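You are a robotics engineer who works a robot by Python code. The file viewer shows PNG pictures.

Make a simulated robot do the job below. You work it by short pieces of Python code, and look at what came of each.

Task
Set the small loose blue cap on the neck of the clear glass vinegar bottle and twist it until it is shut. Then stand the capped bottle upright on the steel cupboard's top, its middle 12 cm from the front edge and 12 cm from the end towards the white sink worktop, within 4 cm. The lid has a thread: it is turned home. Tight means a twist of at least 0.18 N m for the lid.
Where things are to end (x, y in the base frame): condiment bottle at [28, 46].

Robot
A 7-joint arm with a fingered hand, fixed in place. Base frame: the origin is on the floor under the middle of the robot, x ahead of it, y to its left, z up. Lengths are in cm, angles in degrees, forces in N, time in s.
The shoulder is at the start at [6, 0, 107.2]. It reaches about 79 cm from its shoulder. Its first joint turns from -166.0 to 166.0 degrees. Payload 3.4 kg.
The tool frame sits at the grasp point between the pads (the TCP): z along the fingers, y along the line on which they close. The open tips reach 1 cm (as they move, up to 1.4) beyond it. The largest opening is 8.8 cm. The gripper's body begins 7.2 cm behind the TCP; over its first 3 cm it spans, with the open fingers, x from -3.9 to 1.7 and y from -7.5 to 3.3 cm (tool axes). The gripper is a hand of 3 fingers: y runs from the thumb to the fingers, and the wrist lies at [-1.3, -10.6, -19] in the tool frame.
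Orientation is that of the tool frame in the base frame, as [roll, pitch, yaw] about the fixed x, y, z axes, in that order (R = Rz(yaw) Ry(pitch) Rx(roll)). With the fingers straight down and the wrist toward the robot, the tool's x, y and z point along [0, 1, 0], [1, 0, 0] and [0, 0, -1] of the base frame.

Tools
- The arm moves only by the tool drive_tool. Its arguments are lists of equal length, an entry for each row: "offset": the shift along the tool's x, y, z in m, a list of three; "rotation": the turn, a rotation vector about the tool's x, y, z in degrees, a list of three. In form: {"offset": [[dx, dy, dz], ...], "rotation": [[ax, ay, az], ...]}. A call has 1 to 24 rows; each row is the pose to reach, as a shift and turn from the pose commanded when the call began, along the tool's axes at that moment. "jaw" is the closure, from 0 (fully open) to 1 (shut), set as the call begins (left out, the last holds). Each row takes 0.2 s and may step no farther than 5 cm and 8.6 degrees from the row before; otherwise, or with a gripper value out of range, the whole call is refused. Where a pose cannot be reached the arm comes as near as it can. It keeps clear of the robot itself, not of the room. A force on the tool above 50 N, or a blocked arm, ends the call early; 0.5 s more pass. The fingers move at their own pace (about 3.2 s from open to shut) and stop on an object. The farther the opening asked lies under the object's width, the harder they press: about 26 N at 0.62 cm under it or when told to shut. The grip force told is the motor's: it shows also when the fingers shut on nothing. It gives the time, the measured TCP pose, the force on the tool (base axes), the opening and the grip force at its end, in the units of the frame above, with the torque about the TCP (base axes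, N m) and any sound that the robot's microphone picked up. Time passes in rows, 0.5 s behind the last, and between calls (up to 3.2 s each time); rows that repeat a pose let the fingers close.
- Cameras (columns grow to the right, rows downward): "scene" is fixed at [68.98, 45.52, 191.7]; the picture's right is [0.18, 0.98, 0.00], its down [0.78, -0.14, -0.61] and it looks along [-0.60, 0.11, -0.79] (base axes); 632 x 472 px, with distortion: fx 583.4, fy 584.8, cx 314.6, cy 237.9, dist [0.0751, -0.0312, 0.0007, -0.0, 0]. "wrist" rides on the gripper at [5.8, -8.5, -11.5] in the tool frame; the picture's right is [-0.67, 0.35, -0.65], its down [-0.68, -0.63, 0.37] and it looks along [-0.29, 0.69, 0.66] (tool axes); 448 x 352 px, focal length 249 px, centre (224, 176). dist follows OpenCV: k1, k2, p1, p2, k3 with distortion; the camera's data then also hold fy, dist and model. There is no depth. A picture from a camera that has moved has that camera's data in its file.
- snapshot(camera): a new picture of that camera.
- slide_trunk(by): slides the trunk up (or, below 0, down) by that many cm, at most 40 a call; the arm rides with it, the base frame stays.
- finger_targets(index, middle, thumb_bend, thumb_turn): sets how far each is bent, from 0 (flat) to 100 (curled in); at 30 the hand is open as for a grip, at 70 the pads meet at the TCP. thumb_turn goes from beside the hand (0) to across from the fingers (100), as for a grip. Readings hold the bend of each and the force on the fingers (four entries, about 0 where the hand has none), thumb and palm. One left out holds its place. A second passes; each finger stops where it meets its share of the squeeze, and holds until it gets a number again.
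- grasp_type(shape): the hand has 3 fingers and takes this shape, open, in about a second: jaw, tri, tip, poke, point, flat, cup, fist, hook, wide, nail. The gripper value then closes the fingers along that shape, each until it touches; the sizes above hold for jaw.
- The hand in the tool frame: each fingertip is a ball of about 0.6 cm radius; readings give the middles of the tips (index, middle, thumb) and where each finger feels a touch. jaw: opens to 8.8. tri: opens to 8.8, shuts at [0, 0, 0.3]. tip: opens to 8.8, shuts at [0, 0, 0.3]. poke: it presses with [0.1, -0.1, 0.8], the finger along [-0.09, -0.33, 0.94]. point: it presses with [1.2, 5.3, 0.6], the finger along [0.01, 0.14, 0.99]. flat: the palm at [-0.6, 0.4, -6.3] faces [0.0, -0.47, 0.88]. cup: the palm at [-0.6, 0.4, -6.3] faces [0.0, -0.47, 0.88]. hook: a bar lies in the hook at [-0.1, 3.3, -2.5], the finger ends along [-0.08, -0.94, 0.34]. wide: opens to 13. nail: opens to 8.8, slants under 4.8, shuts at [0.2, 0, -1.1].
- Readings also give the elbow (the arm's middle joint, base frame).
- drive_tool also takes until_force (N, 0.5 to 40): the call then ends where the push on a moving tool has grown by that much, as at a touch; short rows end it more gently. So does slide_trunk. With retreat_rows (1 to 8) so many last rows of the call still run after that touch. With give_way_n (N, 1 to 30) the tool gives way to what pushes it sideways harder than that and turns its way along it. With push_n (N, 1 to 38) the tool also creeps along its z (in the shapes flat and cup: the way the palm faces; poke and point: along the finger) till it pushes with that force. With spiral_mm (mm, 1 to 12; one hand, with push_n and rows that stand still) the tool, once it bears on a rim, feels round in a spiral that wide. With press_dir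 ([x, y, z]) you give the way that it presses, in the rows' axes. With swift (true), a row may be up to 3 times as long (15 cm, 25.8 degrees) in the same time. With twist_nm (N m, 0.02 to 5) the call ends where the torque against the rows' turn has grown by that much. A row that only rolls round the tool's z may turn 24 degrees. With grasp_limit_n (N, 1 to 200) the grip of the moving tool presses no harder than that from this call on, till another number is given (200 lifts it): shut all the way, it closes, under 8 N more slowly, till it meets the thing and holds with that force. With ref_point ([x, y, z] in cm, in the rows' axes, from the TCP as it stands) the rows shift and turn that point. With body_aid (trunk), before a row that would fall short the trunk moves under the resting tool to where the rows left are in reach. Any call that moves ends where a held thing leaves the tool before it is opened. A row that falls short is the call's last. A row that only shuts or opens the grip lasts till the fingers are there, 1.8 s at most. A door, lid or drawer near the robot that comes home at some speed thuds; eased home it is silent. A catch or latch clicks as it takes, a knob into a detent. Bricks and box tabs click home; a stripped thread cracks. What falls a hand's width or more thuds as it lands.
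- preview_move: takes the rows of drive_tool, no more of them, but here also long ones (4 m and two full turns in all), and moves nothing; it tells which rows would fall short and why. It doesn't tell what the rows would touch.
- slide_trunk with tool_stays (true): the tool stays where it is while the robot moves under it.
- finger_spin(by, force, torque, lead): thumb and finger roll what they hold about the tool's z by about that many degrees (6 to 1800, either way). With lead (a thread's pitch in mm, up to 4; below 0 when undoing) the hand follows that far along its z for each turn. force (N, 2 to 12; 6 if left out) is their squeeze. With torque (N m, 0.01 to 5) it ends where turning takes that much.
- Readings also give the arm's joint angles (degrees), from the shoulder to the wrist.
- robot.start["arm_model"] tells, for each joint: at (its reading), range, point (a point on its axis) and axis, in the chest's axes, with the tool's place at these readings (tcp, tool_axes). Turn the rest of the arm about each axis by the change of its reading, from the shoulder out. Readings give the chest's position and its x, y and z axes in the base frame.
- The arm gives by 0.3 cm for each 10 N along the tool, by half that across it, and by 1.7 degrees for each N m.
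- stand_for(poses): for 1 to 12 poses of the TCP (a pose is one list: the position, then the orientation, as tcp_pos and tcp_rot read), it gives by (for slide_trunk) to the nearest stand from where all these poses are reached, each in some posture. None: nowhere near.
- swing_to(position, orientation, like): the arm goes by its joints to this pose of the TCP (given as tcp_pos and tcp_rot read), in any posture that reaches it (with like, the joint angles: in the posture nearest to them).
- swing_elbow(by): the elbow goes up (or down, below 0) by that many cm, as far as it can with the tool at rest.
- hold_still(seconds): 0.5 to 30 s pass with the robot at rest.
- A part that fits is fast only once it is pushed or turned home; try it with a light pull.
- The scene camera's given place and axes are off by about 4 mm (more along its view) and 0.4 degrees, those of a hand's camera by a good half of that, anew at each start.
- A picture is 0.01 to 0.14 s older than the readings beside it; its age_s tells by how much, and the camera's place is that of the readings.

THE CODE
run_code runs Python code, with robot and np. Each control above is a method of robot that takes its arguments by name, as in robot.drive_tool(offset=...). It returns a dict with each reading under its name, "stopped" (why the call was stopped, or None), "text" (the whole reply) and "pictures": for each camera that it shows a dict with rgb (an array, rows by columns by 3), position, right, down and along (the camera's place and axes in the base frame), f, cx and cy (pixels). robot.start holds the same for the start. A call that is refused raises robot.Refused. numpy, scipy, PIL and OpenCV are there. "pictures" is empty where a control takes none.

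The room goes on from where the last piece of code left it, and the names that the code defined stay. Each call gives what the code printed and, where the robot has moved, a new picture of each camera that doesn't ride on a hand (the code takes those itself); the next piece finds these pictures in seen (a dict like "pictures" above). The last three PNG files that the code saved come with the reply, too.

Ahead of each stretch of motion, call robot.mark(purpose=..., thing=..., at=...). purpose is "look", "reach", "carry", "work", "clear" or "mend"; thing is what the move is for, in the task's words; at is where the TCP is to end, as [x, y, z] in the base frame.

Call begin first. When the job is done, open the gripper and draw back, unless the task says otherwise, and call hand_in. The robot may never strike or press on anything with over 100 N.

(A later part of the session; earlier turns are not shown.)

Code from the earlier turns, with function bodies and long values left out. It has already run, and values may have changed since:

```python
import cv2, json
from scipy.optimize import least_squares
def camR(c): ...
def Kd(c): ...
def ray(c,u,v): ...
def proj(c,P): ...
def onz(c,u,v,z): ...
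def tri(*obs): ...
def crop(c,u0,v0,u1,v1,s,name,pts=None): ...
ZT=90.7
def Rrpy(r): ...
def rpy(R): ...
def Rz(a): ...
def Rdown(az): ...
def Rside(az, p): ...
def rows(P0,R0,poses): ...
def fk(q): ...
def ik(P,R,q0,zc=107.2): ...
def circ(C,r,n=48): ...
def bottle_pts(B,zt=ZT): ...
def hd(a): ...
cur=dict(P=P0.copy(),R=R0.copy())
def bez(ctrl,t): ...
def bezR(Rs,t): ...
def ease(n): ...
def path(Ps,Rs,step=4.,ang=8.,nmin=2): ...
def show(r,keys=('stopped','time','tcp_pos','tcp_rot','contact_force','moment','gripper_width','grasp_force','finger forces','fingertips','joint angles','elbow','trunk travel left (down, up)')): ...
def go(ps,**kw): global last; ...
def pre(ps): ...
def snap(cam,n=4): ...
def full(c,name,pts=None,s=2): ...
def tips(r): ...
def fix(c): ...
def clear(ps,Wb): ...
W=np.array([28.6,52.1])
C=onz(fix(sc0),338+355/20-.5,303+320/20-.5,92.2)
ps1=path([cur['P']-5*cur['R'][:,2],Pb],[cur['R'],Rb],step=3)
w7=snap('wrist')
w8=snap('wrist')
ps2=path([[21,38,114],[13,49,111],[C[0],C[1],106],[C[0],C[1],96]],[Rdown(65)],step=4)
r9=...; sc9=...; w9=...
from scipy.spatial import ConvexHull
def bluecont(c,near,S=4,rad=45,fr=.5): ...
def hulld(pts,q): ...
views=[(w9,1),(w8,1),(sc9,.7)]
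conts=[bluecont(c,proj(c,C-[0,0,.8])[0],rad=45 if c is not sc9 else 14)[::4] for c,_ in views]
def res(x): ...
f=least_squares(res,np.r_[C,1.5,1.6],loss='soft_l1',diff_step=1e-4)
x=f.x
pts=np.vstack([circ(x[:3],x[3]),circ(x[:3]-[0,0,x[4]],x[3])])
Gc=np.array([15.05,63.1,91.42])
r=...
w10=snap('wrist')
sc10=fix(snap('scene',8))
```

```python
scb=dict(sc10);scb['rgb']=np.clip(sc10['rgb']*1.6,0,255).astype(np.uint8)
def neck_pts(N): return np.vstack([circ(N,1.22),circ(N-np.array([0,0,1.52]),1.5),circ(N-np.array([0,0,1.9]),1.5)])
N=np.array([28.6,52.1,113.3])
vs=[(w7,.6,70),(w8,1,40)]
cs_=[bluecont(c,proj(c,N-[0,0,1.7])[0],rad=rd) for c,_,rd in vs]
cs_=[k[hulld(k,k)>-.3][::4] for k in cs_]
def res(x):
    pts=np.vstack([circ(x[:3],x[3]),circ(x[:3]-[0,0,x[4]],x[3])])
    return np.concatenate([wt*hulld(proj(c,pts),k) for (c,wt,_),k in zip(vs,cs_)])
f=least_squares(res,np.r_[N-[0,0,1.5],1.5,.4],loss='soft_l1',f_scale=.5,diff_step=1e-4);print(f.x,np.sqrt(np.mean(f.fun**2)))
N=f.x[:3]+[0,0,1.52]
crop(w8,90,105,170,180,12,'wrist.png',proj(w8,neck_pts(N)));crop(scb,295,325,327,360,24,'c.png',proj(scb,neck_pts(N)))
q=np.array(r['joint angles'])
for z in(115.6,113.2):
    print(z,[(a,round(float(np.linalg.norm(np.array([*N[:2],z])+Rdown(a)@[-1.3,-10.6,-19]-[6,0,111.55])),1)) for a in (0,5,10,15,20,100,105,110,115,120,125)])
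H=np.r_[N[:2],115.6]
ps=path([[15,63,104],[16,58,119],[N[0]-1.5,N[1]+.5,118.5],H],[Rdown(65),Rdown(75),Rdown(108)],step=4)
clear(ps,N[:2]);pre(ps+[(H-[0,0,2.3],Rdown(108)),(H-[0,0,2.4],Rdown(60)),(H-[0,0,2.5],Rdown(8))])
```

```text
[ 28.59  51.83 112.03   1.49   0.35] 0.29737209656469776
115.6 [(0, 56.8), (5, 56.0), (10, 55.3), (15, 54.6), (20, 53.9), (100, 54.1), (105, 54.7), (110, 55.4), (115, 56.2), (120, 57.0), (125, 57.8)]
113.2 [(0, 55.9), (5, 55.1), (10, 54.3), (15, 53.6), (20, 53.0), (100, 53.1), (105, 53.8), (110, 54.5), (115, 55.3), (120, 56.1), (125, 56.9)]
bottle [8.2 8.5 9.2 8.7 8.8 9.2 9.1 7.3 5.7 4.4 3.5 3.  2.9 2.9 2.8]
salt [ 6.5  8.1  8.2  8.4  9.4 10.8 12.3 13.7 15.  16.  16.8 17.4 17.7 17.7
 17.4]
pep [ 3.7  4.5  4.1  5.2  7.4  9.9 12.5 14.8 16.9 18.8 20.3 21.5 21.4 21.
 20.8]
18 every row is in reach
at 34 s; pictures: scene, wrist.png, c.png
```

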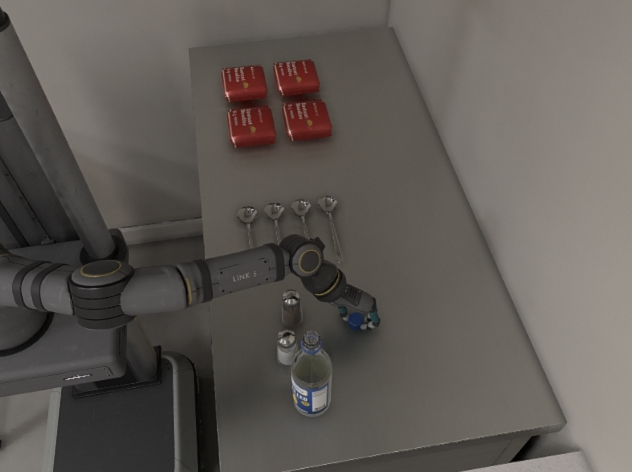

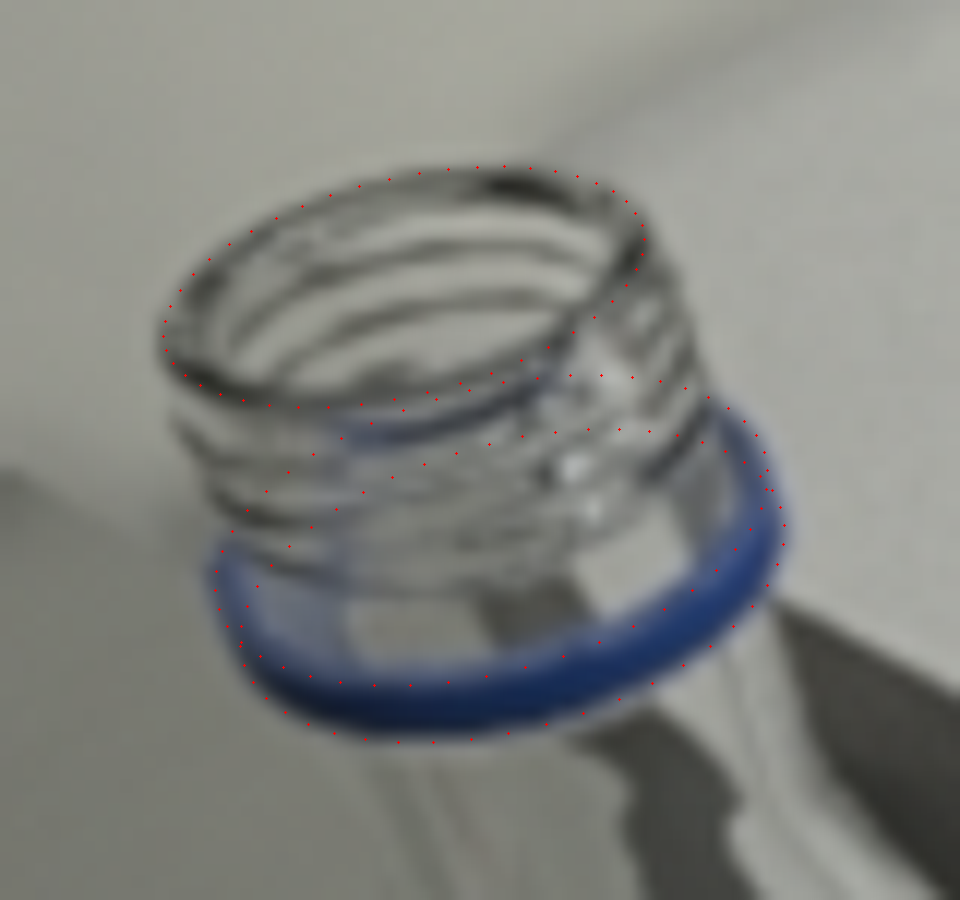

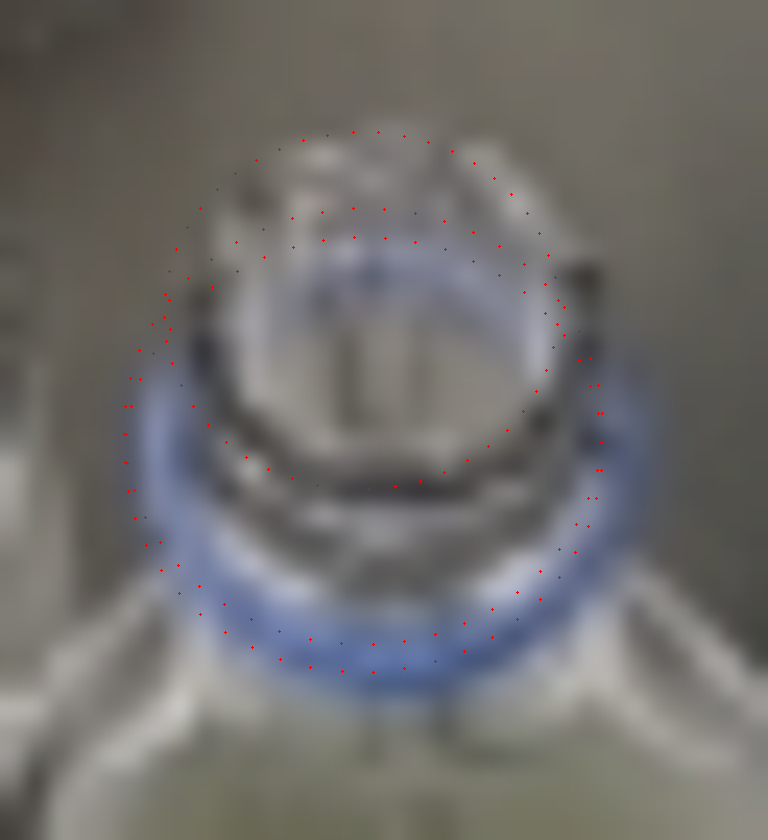

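```python
N=np.array([28.6,51.95,113.45])
H=np.r_[N[:2]+[0,.05],115.9]
ps=path([[15,63,104],[16,58,119],[N[0]-1.5,N[1]+.3,118.5],H],[Rdown(65),Rdown(75),Rdown(112)],step=4)
if pre(ps):
    robot.mark(purpose='carry',thing='blue cap',at=[H[0],H[1],113.6])
    r=go(ps);r11=r
    w11=snap('wrist',8);sc11=fix(snap('scene',8));sc11['rgb']=np.clip(sc11['rgb']*1.6,0,255).astype(np.uint8)
    Pm,Rm=np.array(r['tcp_pos']),Rrpy(r['tcp_rot'])
    cp=np.vstack([circ(Pm+[0,0,.42],1.5),circ(Pm-[0,0,1.3],1.5)])
    w11b=dict(w11);w11b['rgb']=np.clip(w11['rgb']*1.5,0,255).astype(np.uint8)
    crop(w11b,130,180,260,290,8,'wrist.png',proj(w11,np.vstack([neck_pts(N),cp])));crop(sc11,280,305,345,370,14,'c.png',proj(sc11,np.vstack([neck_pts(N),cp])))
```

```text
15 every row is in reach
time: 37.9
tcp_pos: [28.52, 51.93, 115.99]
tcp_rot: [-179.7, -0.2, -158.2]
contact_force: [-0.1, 0.3, 0.9]
moment: [0.02, -0.06, 0.02]
gripper_width: 2.06
grasp_force: 26.3
shape: jaw
bend: [60.0, 61.0, 57.0, 100.0]
finger forces: [18.1, 12.0, 0.0, 0.0, 26.4, 0.1]
fingertips: [[0.31, 1.73, 0.26], [-1.01, 1.58, 0.25], [0.2, -1.87, 0.26]]
touch: [[0.33, 1.51, 0.2], [-0.78, 1.35, 0.35], [0.11, -1.57, 0.17]]
joint angles: [-32.5, 66.5, 98.5, 41.1, -59.9, 81.9, -31.7]
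elbow: [24.55, 15.69, 122.65]
joints allow a turn about the tool's z of: [110.0, -10.0]
trunk travel left (down, up): [-58.9, 0.1]
chest position: [-0.09, 0.04, 111.55]
chest axes: [[1.0, 0.0, 0.0003], [0.0, 1.0, -0.0015], [-0.0003, 0.0015, 1.0]]
at 38 s; pictures: scene, wrist.png, c.png
```

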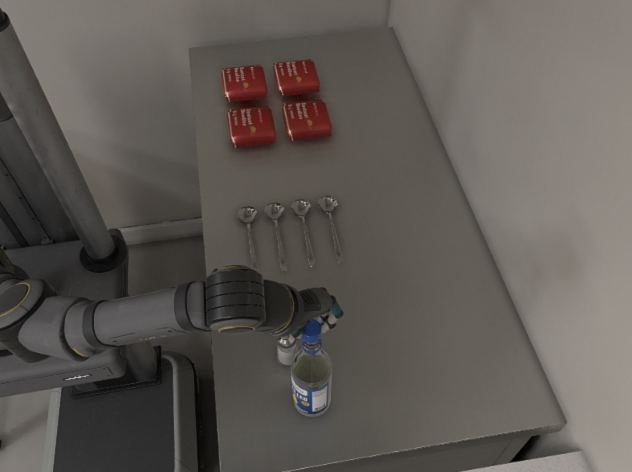

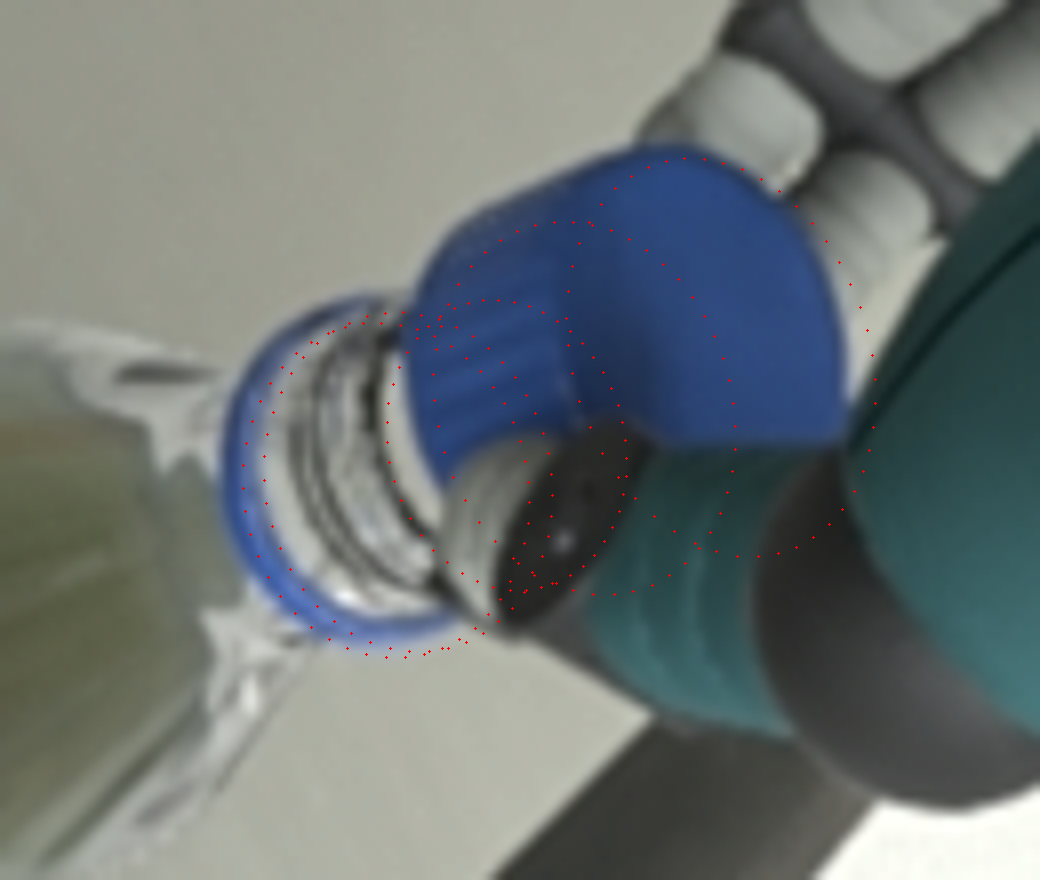

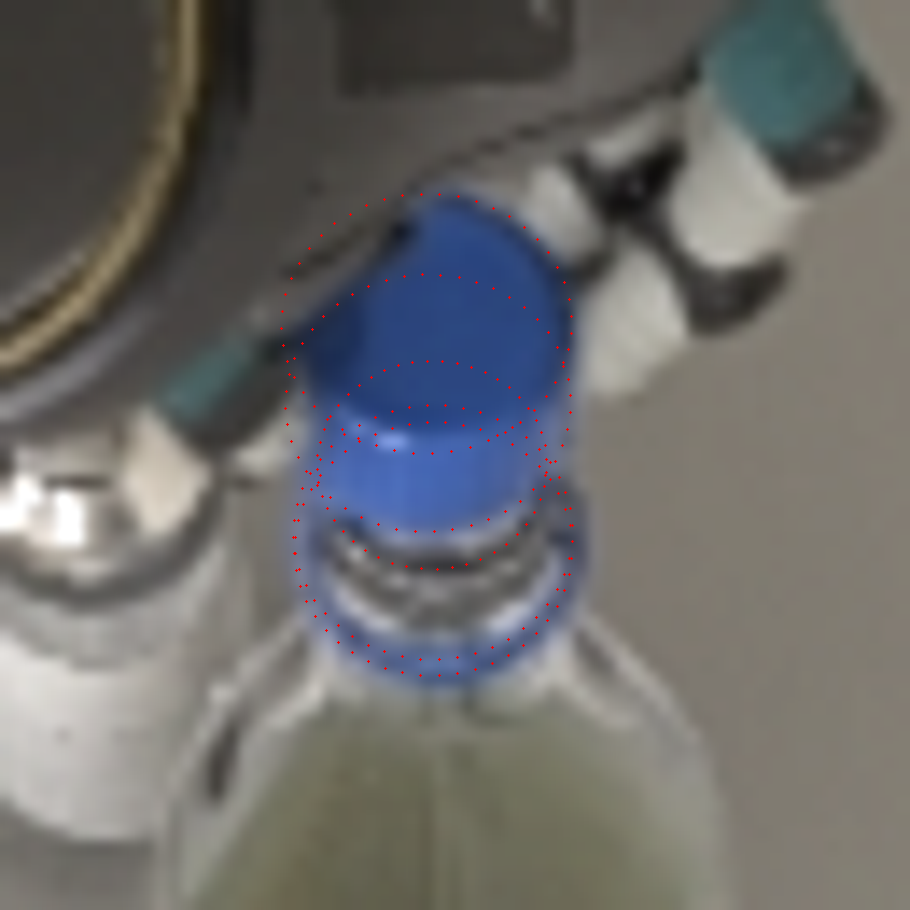

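```python
def look(tag=''):
    global wl,sl
    wl=snap('wrist',6);sl=fix(snap('scene',6))
    a=dict(wl);a['rgb']=np.clip(wl['rgb']*1.5,0,255).astype(np.uint8);b=dict(sl);b['rgb']=np.clip(sl['rgb']*1.6,0,255).astype(np.uint8)
    crop(a,80,170,270,310,6,'wrist.png');crop(b,270,305,355,425,8,'c.png')
Pc=cur['P']+[0.04,0.03,0]
ps=[(Pc-[0,0,dz],cur['R']) for dz in np.r_[.3,.7,np.arange(1.0,2.9,.15)]]
r=go(ps,until_force=3)
look()
```

```text
time: 41.6
tcp_pos: [28.55, 52.09, 113.44]
tcp_rot: [180.0, -0.1, -158.3]
contact_force: [0.4, 0.4, 1.0]
moment: [0.06, 0.01, 0.04]
gripper_width: 2.06
grasp_force: 26.0
shape: jaw
bend: [61.0, 61.0, 57.0, 100.0]
finger forces: [16.2, 9.0, 0.0, 0.0, 24.1, 0.1]
fingertips: [[0.39, 1.67, 0.26], [-1.01, 1.58, 0.25], [0.11, -1.9, 0.2]]
touch: [[0.43, 1.43, 0.3], [-0.88, 1.29, 0.33], [0.13, -1.62, 0.1]]
joint angles: [-28.6, 68.6, 97.7, 48.2, -59.5, 77.6, -30.4]
elbow: [25.44, 14.46, 121.76]
joints allow a turn about the tool's z of: [120.0, -10.0]
trunk travel left (down, up): [-58.9, 0.1]
chest position: [-0.09, 0.04, 111.55]
chest axes: [[1.0, 0.0, 0.0003], [0.0, 1.0, -0.0014], [-0.0003, 0.0014, 1.0]]
stopped in row 15: the force on the tool changed by as much as was asked; the commanded pose now lies on the row's line, as far along as the tool got
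at 42 s; pictures: scene, wrist.png, c.png
```

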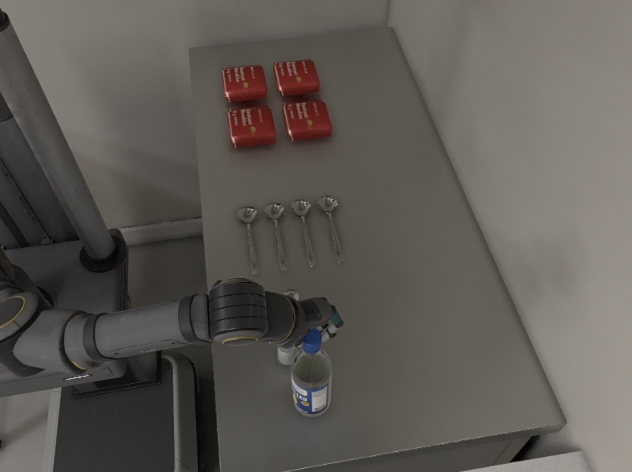

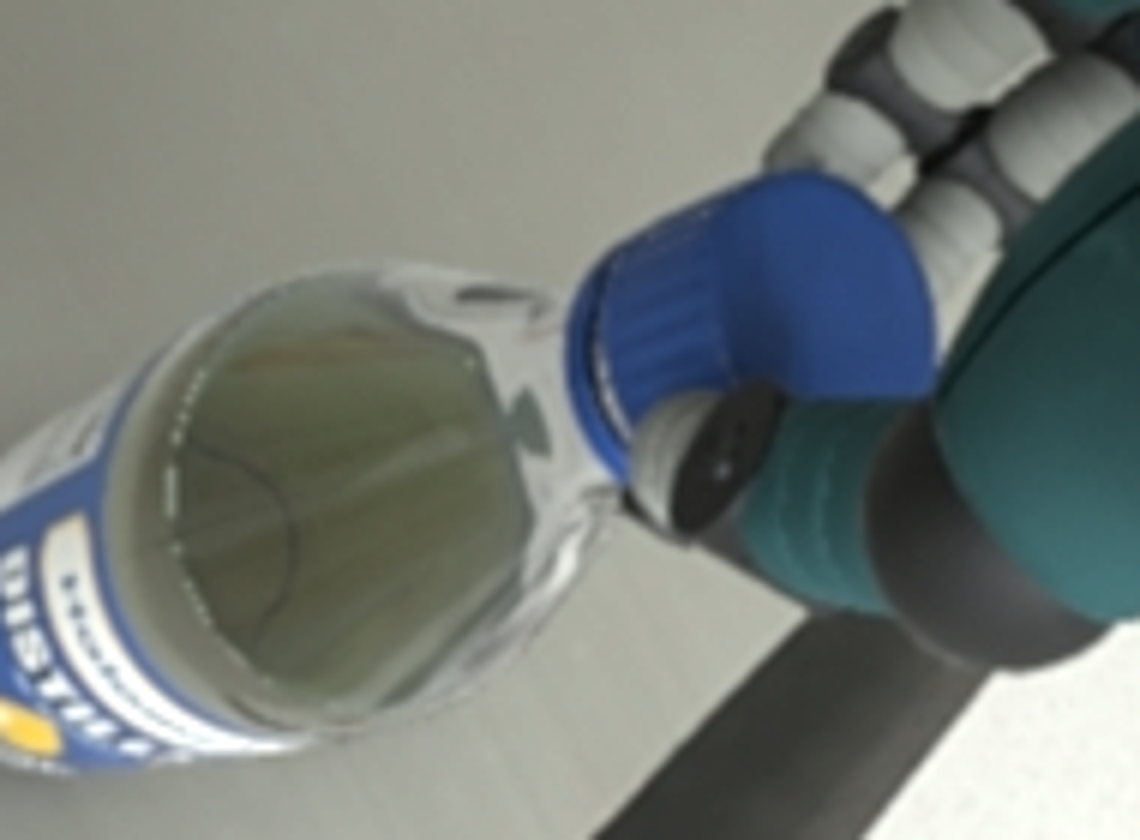

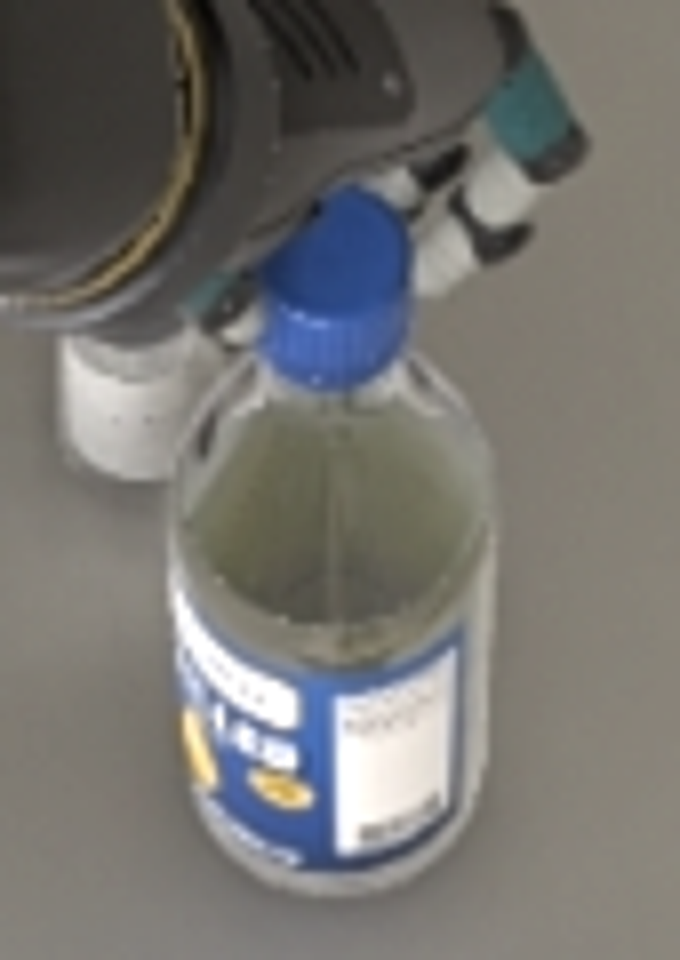

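```python
sl0=sl
def twist(deg,step,**kw):
    n=int(np.ceil(deg/step))+2
    ps=[(cur['P'],cur['R']@Rz(a)) for a in deg*ease(n)]
    return go(ps,**kw)
robot.mark(purpose='work',thing='blue cap',at=cur['P'].tolist())
r=twist(112,12,push_n=6,twist_nm=0.25)
look()
```

```text
time: 44.6
tcp_pos: [28.58, 51.97, 113.22]
tcp_rot: [179.9, -0.3, 89.7]
contact_force: [1.6, 0.8, 4.3]
moment: [0.0, -0.03, 0.01]
gripper_width: 2.12
grasp_force: 25.6
shape: jaw
bend: [61.0, 61.0, 57.0, 100.0]
finger forces: [16.8, 9.1, 0.0, 0.1, 25.1, 0.1]
fingertips: [[0.59, 1.63, 0.26], [-1.01, 1.58, 0.25], [0.07, -1.94, 0.15]]
touch: [[0.49, 1.43, 0.3], [-0.9, 1.28, 0.36], [0.08, -1.63, 0.28]]
joint angles: [-57.8, 53.4, 52.9, 40.5, -77.6, 96.0, 85.1]
elbow: [15.53, 20.2, 125.14]
joints allow a turn about the tool's z of: [0.0, -120.0]
trunk travel left (down, up): [-58.9, 0.1]
chest position: [-0.13, 0.02, 111.56]
chest axes: [[1.0, 0.0, 0.0006], [0.0, 1.0, -0.0013], [-0.0006, 0.0013, 1.0]]
at 45 s; pictures: scene, wrist.png, c.png
```

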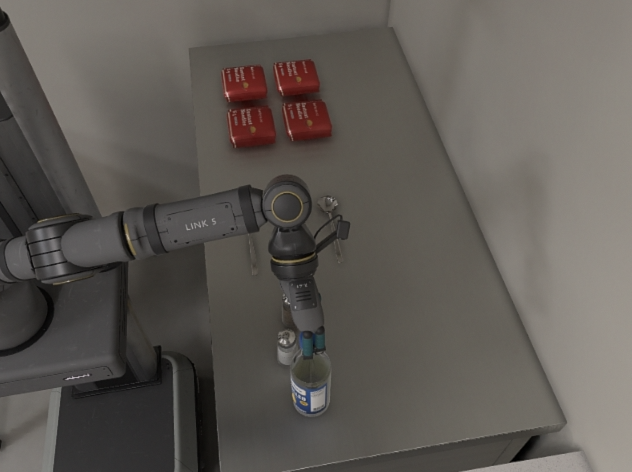

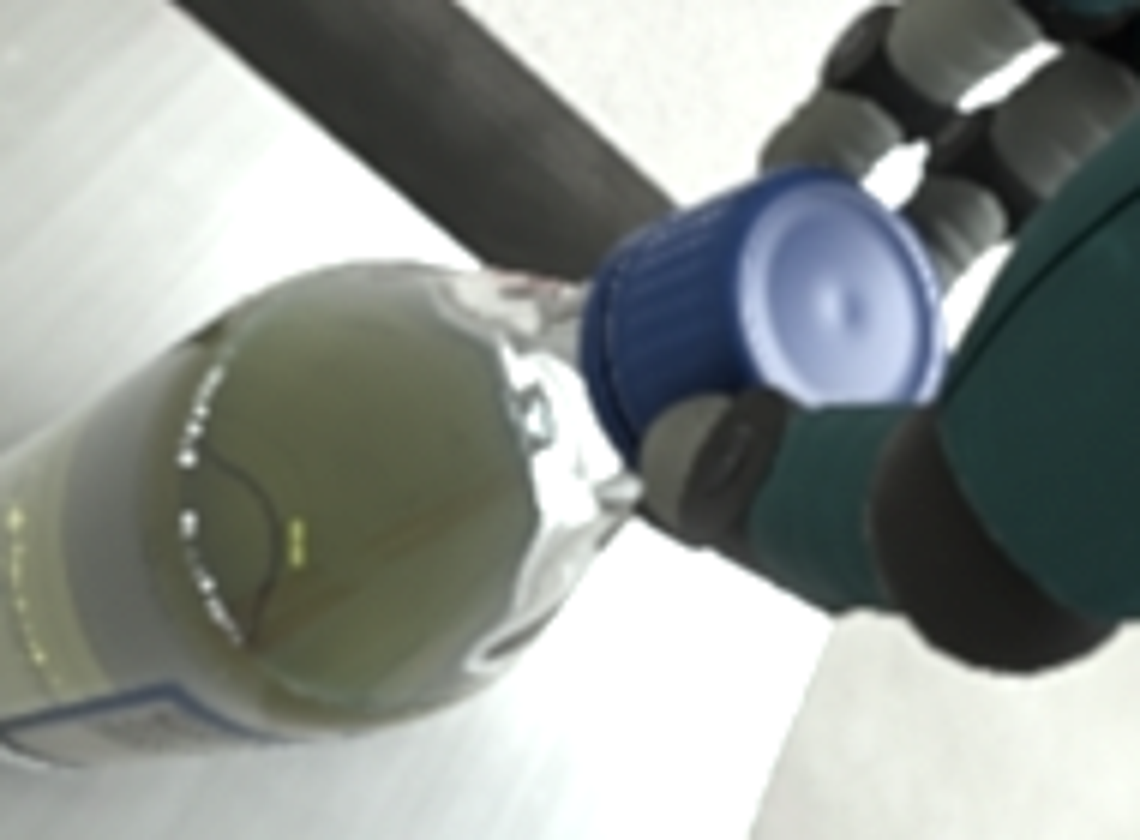

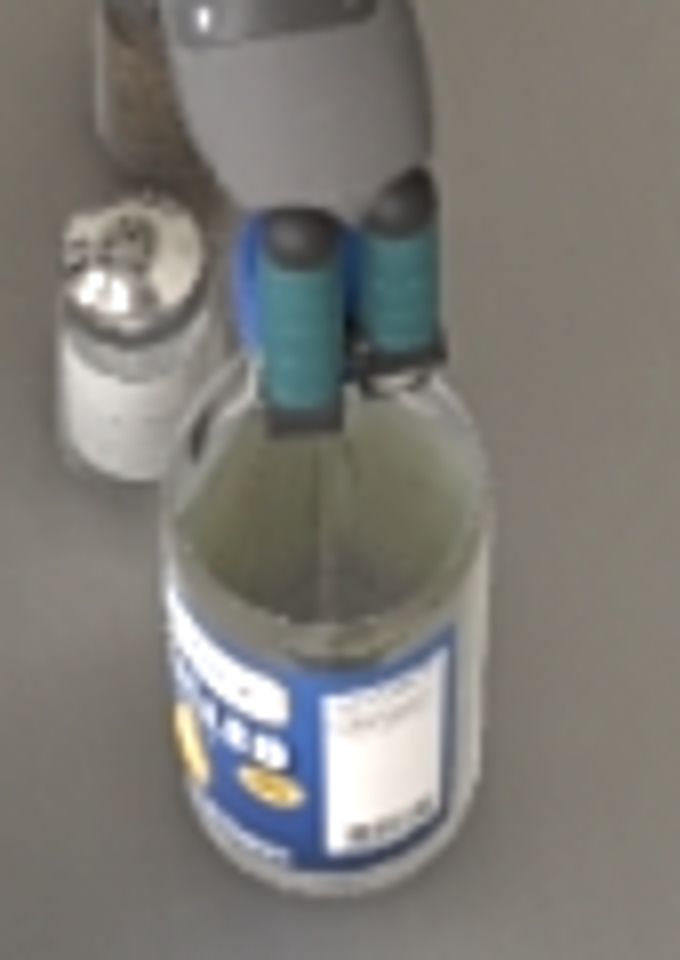

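```python
def rewind(deg,step=16):
    n=int(np.ceil(deg/step))+2
    ps=[(cur['P'],cur['R'])]+[(cur['P'],cur['R']@Rz(-a)) for a in deg*ease(n)]
    return go(ps,jaw=0.5)
r=rewind(116)
look()
Pm=np.array(r['tcp_pos'])
a=dict(wl);a['rgb']=np.clip(wl['rgb']*1.5,0,255).astype(np.uint8)
crop(a,130,180,260,290,8,'wrist.png',proj(wl,np.vstack([circ(Pm+[0,0,.42],1.5),circ(Pm-[0,0,1.3],1.5)])))
```

```text
time: 48.7
tcp_pos: [28.47, 52.03, 113.05]
tcp_rot: [179.9, 0.0, -154.4]
contact_force: [0.0, 1.1, -0.6]
moment: [0.01, -0.02, 0.02]
gripper_width: 4.39
grasp_force: 0.1
shape: jaw
bend: [50.0, 50.0, 51.0, 100.0]
finger forces: [0.0, 0.1, 0.0, 0.0, 0.0, 0.0]
fingertips: [[0.51, 2.74, 0.32], [-0.9, 2.76, 0.25], [0.02, -2.87, 0.15]]
joint angles: [-29.6, 66.4, 91.2, 45.6, -51.2, 77.2, -36.9]
elbow: [25.08, 14.55, 121.95]
joints allow a turn about the tool's z of: [120.0, -10.0]
trunk travel left (down, up): [-58.9, 0.1]
chest position: [-0.09, 0.04, 111.55]
chest axes: [[1.0, -0.0001, 0.0002], [0.0001, 1.0, -0.0014], [-0.0002, 0.0014, 1.0]]
at 49 s; pictures: scene, c.png, wrist.png
```

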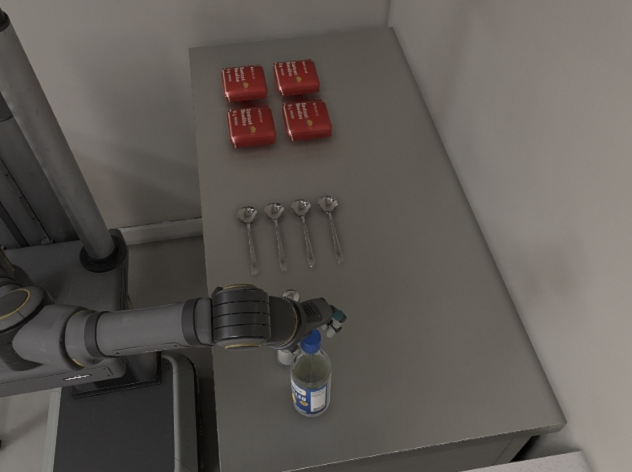

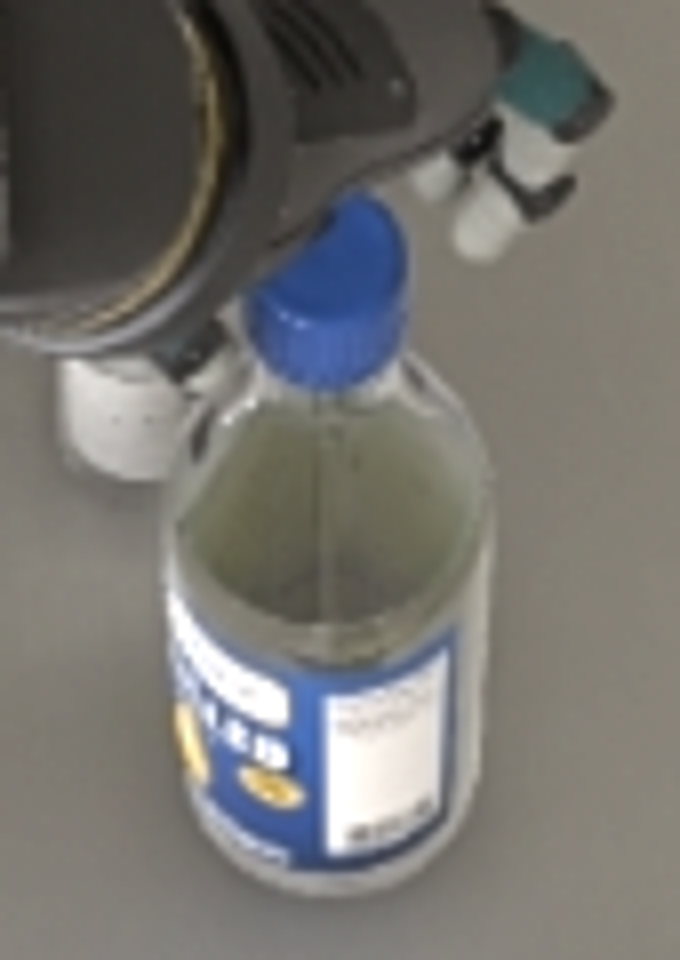

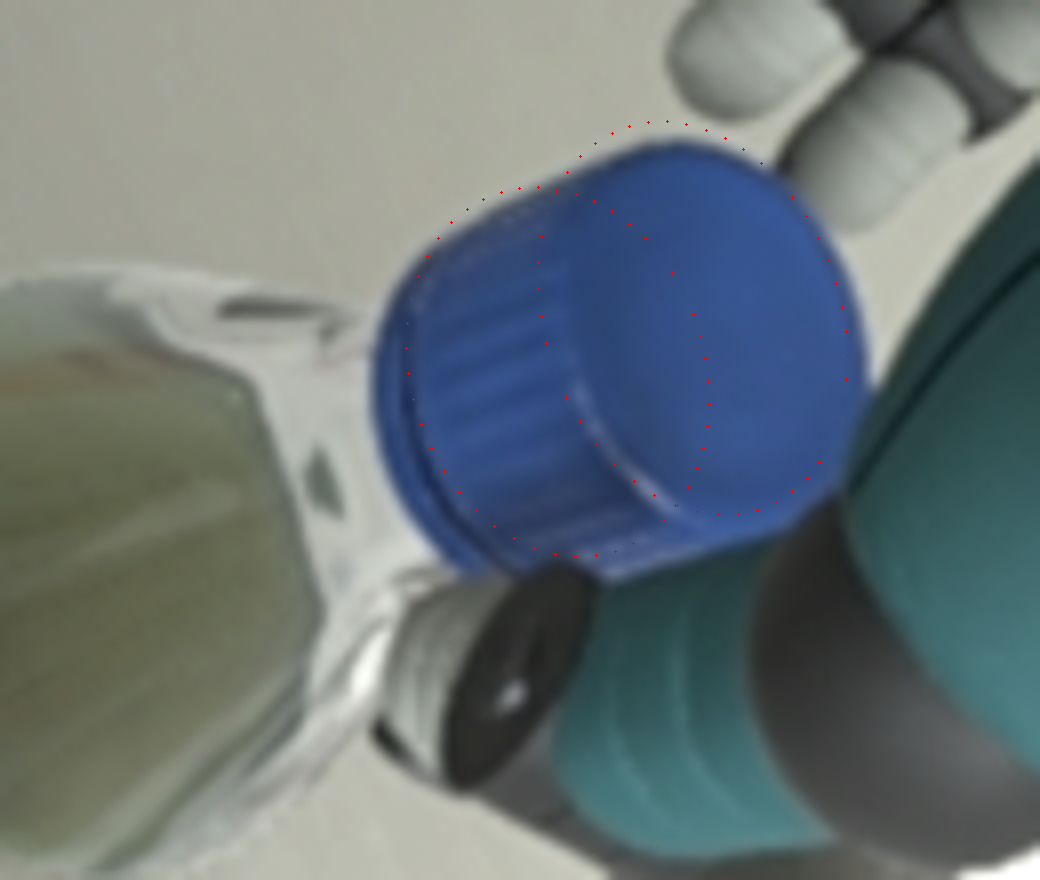

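```python
r=go([(cur['P'],cur['R'])],jaw=1.0)
r=twist(116,9,push_n=12,twist_nm=0.28)
look()
```

```text
time: 50.4
tcp_pos: [28.49, 52.0, 113.02]
tcp_rot: [-180.0, 0.0, -154.5]
contact_force: [0.2, 0.3, 0.2]
mean force: [0.15, 0.05, 0.24]
moment: [-0.03, 0.0, -0.06]
gripper_width: 2.23
grasp_force: 26.3
shape: jaw
bend: [60.0, 60.0, 57.0, 100.0]
finger forces: [15.0, 7.7, 0.0, 0.0, 22.5, 0.1]
fingertips: [[0.72, 1.69, 0.36], [-0.96, 1.7, 0.29], [0.09, -1.96, 0.26]]
touch: [[0.52, 1.44, 0.3], [-0.78, 1.37, 0.28], [-0.04, -1.57, 0.22]]
joint angles: [-29.6, 66.4, 91.2, 45.7, -51.2, 77.1, -36.7]
elbow: [24.88, 14.73, 121.95]
joints allow a turn about the tool's z of: [120.0, -10.0]
trunk travel left (down, up): [-58.9, 0.1]
chest position: [-0.08, 0.03, 111.55]
chest axes: [[1.0, 0.0, 0.0002], [0.0, 1.0, -0.0013], [-0.0002, 0.0013, 1.0]]
time: 53.9
tcp_pos: [28.48, 51.85, 112.78]
tcp_rot: [179.8, -0.1, 90.1]
contact_force: [0.1, 2.1, 11.3]
moment: [-0.01, -0.01, 0.05]
gripper_width: 2.23
grasp_force: 26.2
shape: jaw
bend: [60.0, 61.0, 57.0, 100.0]
finger forces: [17.1, 10.7, 0.0, 0.1, 25.3, 0.0]
fingertips: [[0.46, 1.74, 0.34], [-0.91, 1.79, 0.25], [0.04, -1.96, 0.3]]
touch: [[0.53, 1.45, 0.33], [-0.7, 1.35, 0.3], [0.01, -1.6, 0.16]]
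joint angles: [-59.0, 50.6, 44.6, 43.4, -70.2, 92.3, 85.6]
elbow: [14.9, 20.1, 126.17]
joints allow a turn about the tool's z of: [10.0, -130.0]
trunk travel left (down, up): [-58.9, 0.1]
chest position: [-0.14, 0.16, 111.46]
chest axes: [[1.0, 0.0, 0.0011], [0.0, 1.0, -0.001], [-0.0011, 0.001, 1.0]]
at 54 s; pictures: scene, wrist.png, c.png
```

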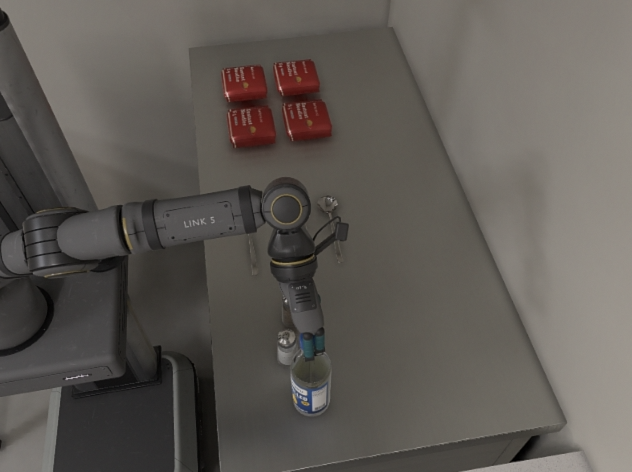

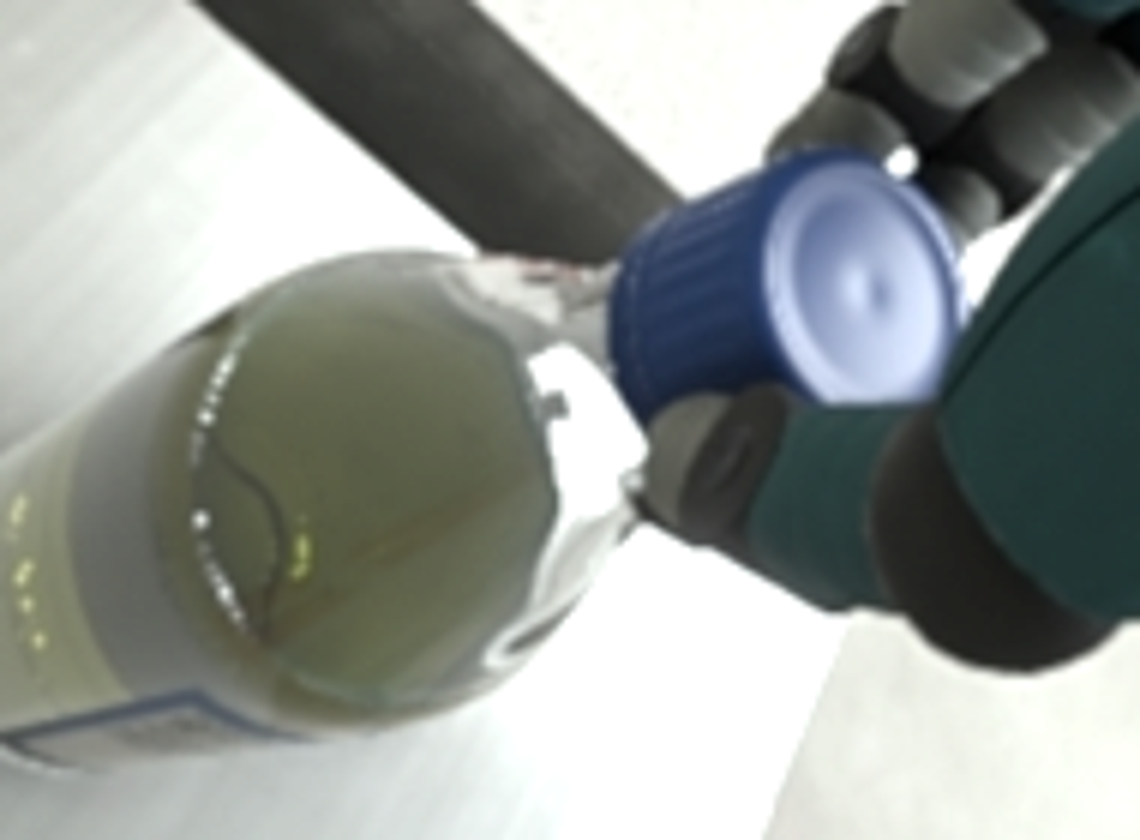

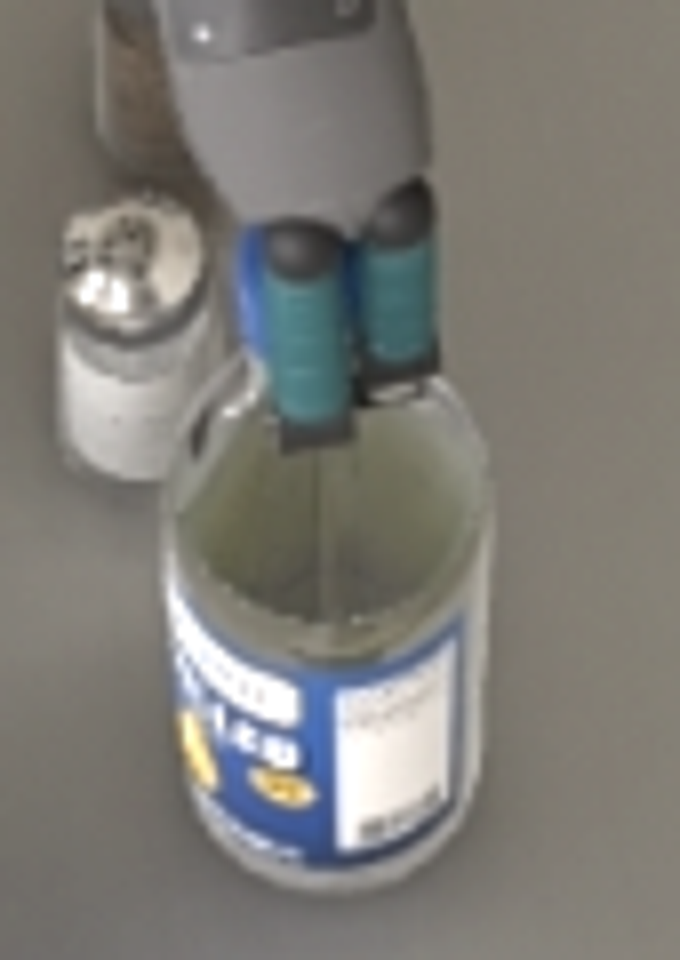

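```python
def rewind(deg,up,step=16):
    P,R=cur['P'],cur['R']
    an=np.r_[np.linspace(12,deg-15,int(np.ceil((deg-27)/step))+1),deg-5,deg]
    ps=[(P,R),(P+[0,0,up/2],R@Rz(-4))]+[(P+[0,0,up],R@Rz(-a)) for a in an]
    return go(ps,jaw=0.5)
r=rewind(116,0.6)
cur.update(P=np.array(r['tcp_pos']),R=Rrpy(r['tcp_rot']))
look()
Pm=np.array(r['tcp_pos'])
a=dict(wl);a['rgb']=np.clip(wl['rgb']*1.5,0,255).astype(np.uint8)
crop(a,130,180,260,290,8,'wrist.png',proj(wl,np.vstack([circ(Pm+[0,0,.42],1.5),circ(Pm-[0,0,1.3],1.5)])))
```

```text
time: 58.4
tcp_pos: [28.39, 52.02, 112.81]
tcp_rot: [-180.0, -0.2, -154.2]
contact_force: [0.6, 0.0, 0.2]
moment: [-0.01, 0.01, -0.02]
gripper_width: 4.38
grasp_force: 0.0
shape: jaw
bend: [50.0, 50.0, 51.0, 100.0]
finger forces: [0.1, 0.0, 0.0, 0.0, 0.1, 0.1]
fingertips: [[0.43, 2.8, 0.35], [-1.0, 2.75, 0.21], [-0.01, -2.86, 0.18]]
joint angles: [-29.5, 64.0, 85.4, 46.2, -45.0, 75.2, -38.4]
elbow: [25.14, 14.56, 123.04]
joints allow a turn about the tool's z of: [120.0, -10.0]
trunk travel left (down, up): [-58.8, 0.2]
chest position: [0.02, 0.19, 111.44]
chest axes: [[1.0, -0.0001, 0.0003], [0.0001, 1.0, -0.0015], [-0.0003, 0.0015, 1.0]]
at 58 s; pictures: scene, c.png, wrist.png
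```

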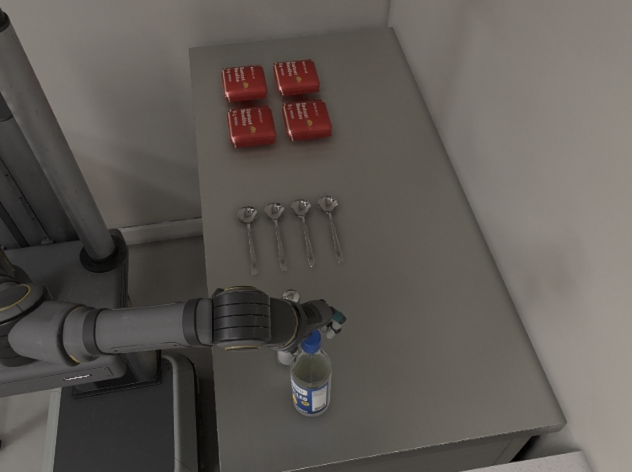

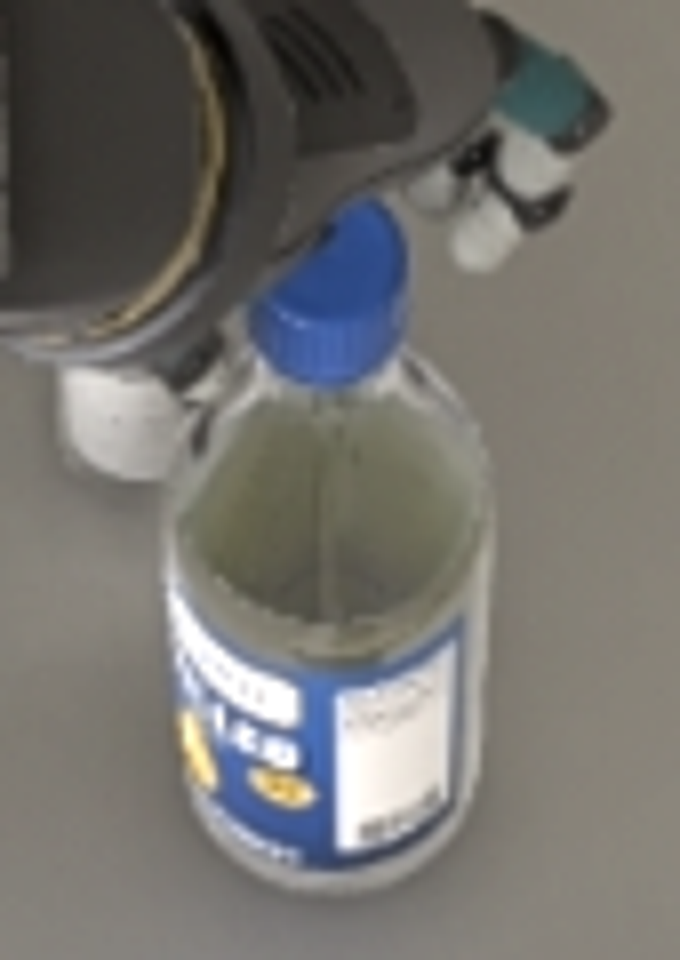

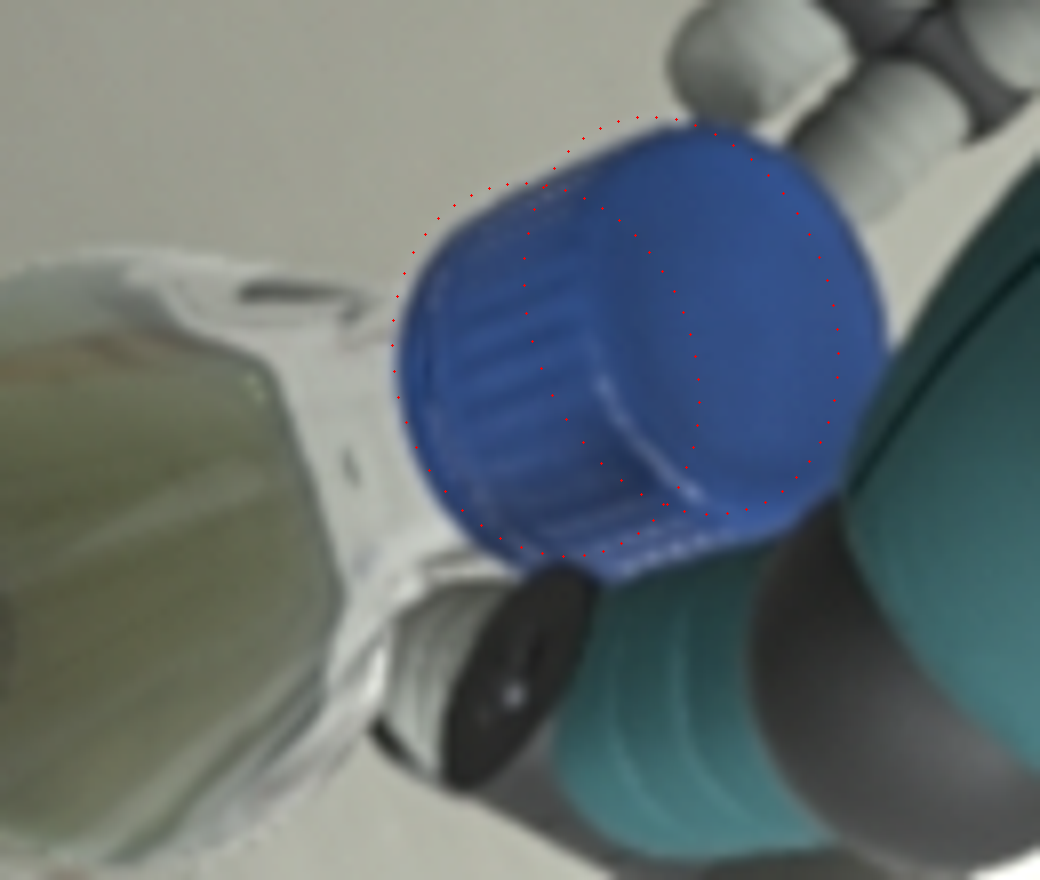

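```python
Pn=cur['P']+[0.08,0,0.22]
r=go([(Pn,cur['R'])]*6,jaw=1.0)
slA=sl
r=twist(116,6,push_n=17,twist_nm=0.27)
look()
print([robot.snapshot(camera='wrist').get('moment') for i in range(4)])
```

```text
time: 60.2
tcp_pos: [28.58, 51.98, 112.91]
tcp_rot: [-180.0, -0.2, -154.2]
contact_force: [0.5, 0.5, 0.9]
mean force: [-0.1, -0.02, 0.05]
moment: [-0.01, 0.02, -0.02]
gripper_width: 2.14
grasp_force: 25.6
shape: jaw
bend: [60.0, 61.0, 58.0, 100.0]
finger forces: [15.0, 7.0, 0.1, 0.0, 22.0, 0.0]
fingertips: [[0.45, 1.79, 0.28], [-0.92, 1.6, 0.32], [-0.06, -1.88, 0.22]]
touch: [[0.51, 1.51, 0.25], [-0.77, 1.33, 0.23], [0.04, -1.64, 0.23]]
joint angles: [-30.0, 63.9, 85.3, 45.2, -44.9, 75.8, -38.6]
elbow: [24.6, 14.63, 122.6]
joints allow a turn about the tool's z of: [120.0, -10.0]
trunk travel left (down, up): [-58.8, 0.2]
chest position: [0.03, 0.18, 111.44]
chest axes: [[1.0, 0.0, 0.0002], [0.0, 1.0, -0.0014], [-0.0002, 0.0014, 1.0]]
time: 65.1
tcp_pos: [28.65, 51.93, 112.67]
tcp_rot: [179.7, 0.0, 90.2]
contact_force: [0.2, 0.5, 17.3]
moment: [-0.05, 0.0, 0.18]
gripper_width: 2.11
grasp_force: 26.1
shape: jaw
bend: [61.0, 60.0, 60.0, 100.0]
finger forces: [18.4, 11.7, 0.1, 0.0, 28.7, 0.1]
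fingertips: [[0.41, 1.63, 0.25], [-0.98, 1.67, 0.31], [-0.77, -1.93, 0.21]]
touch: [[0.25, 1.39, 0.28], [-0.89, 1.38, 0.29], [-0.58, -1.61, 0.19]]
joint angles: [-61.6, 49.6, 37.9, 42.5, -65.0, 90.9, 84.4]
elbow: [14.43, 20.01, 126.1]
joints allow a turn about the tool's z of: [10.0, -130.0]
trunk travel left (down, up): [-58.8, 0.2]
chest position: [-0.13, -0.09, 111.61]
chest axes: [[1.0, 0.0, 0.0013], [0.0, 1.0, -0.0003], [-0.0013, 0.0003, 1.0]]
[None, None, None, None]
at 65 s; pictures: scene, wrist.png, c.png
```

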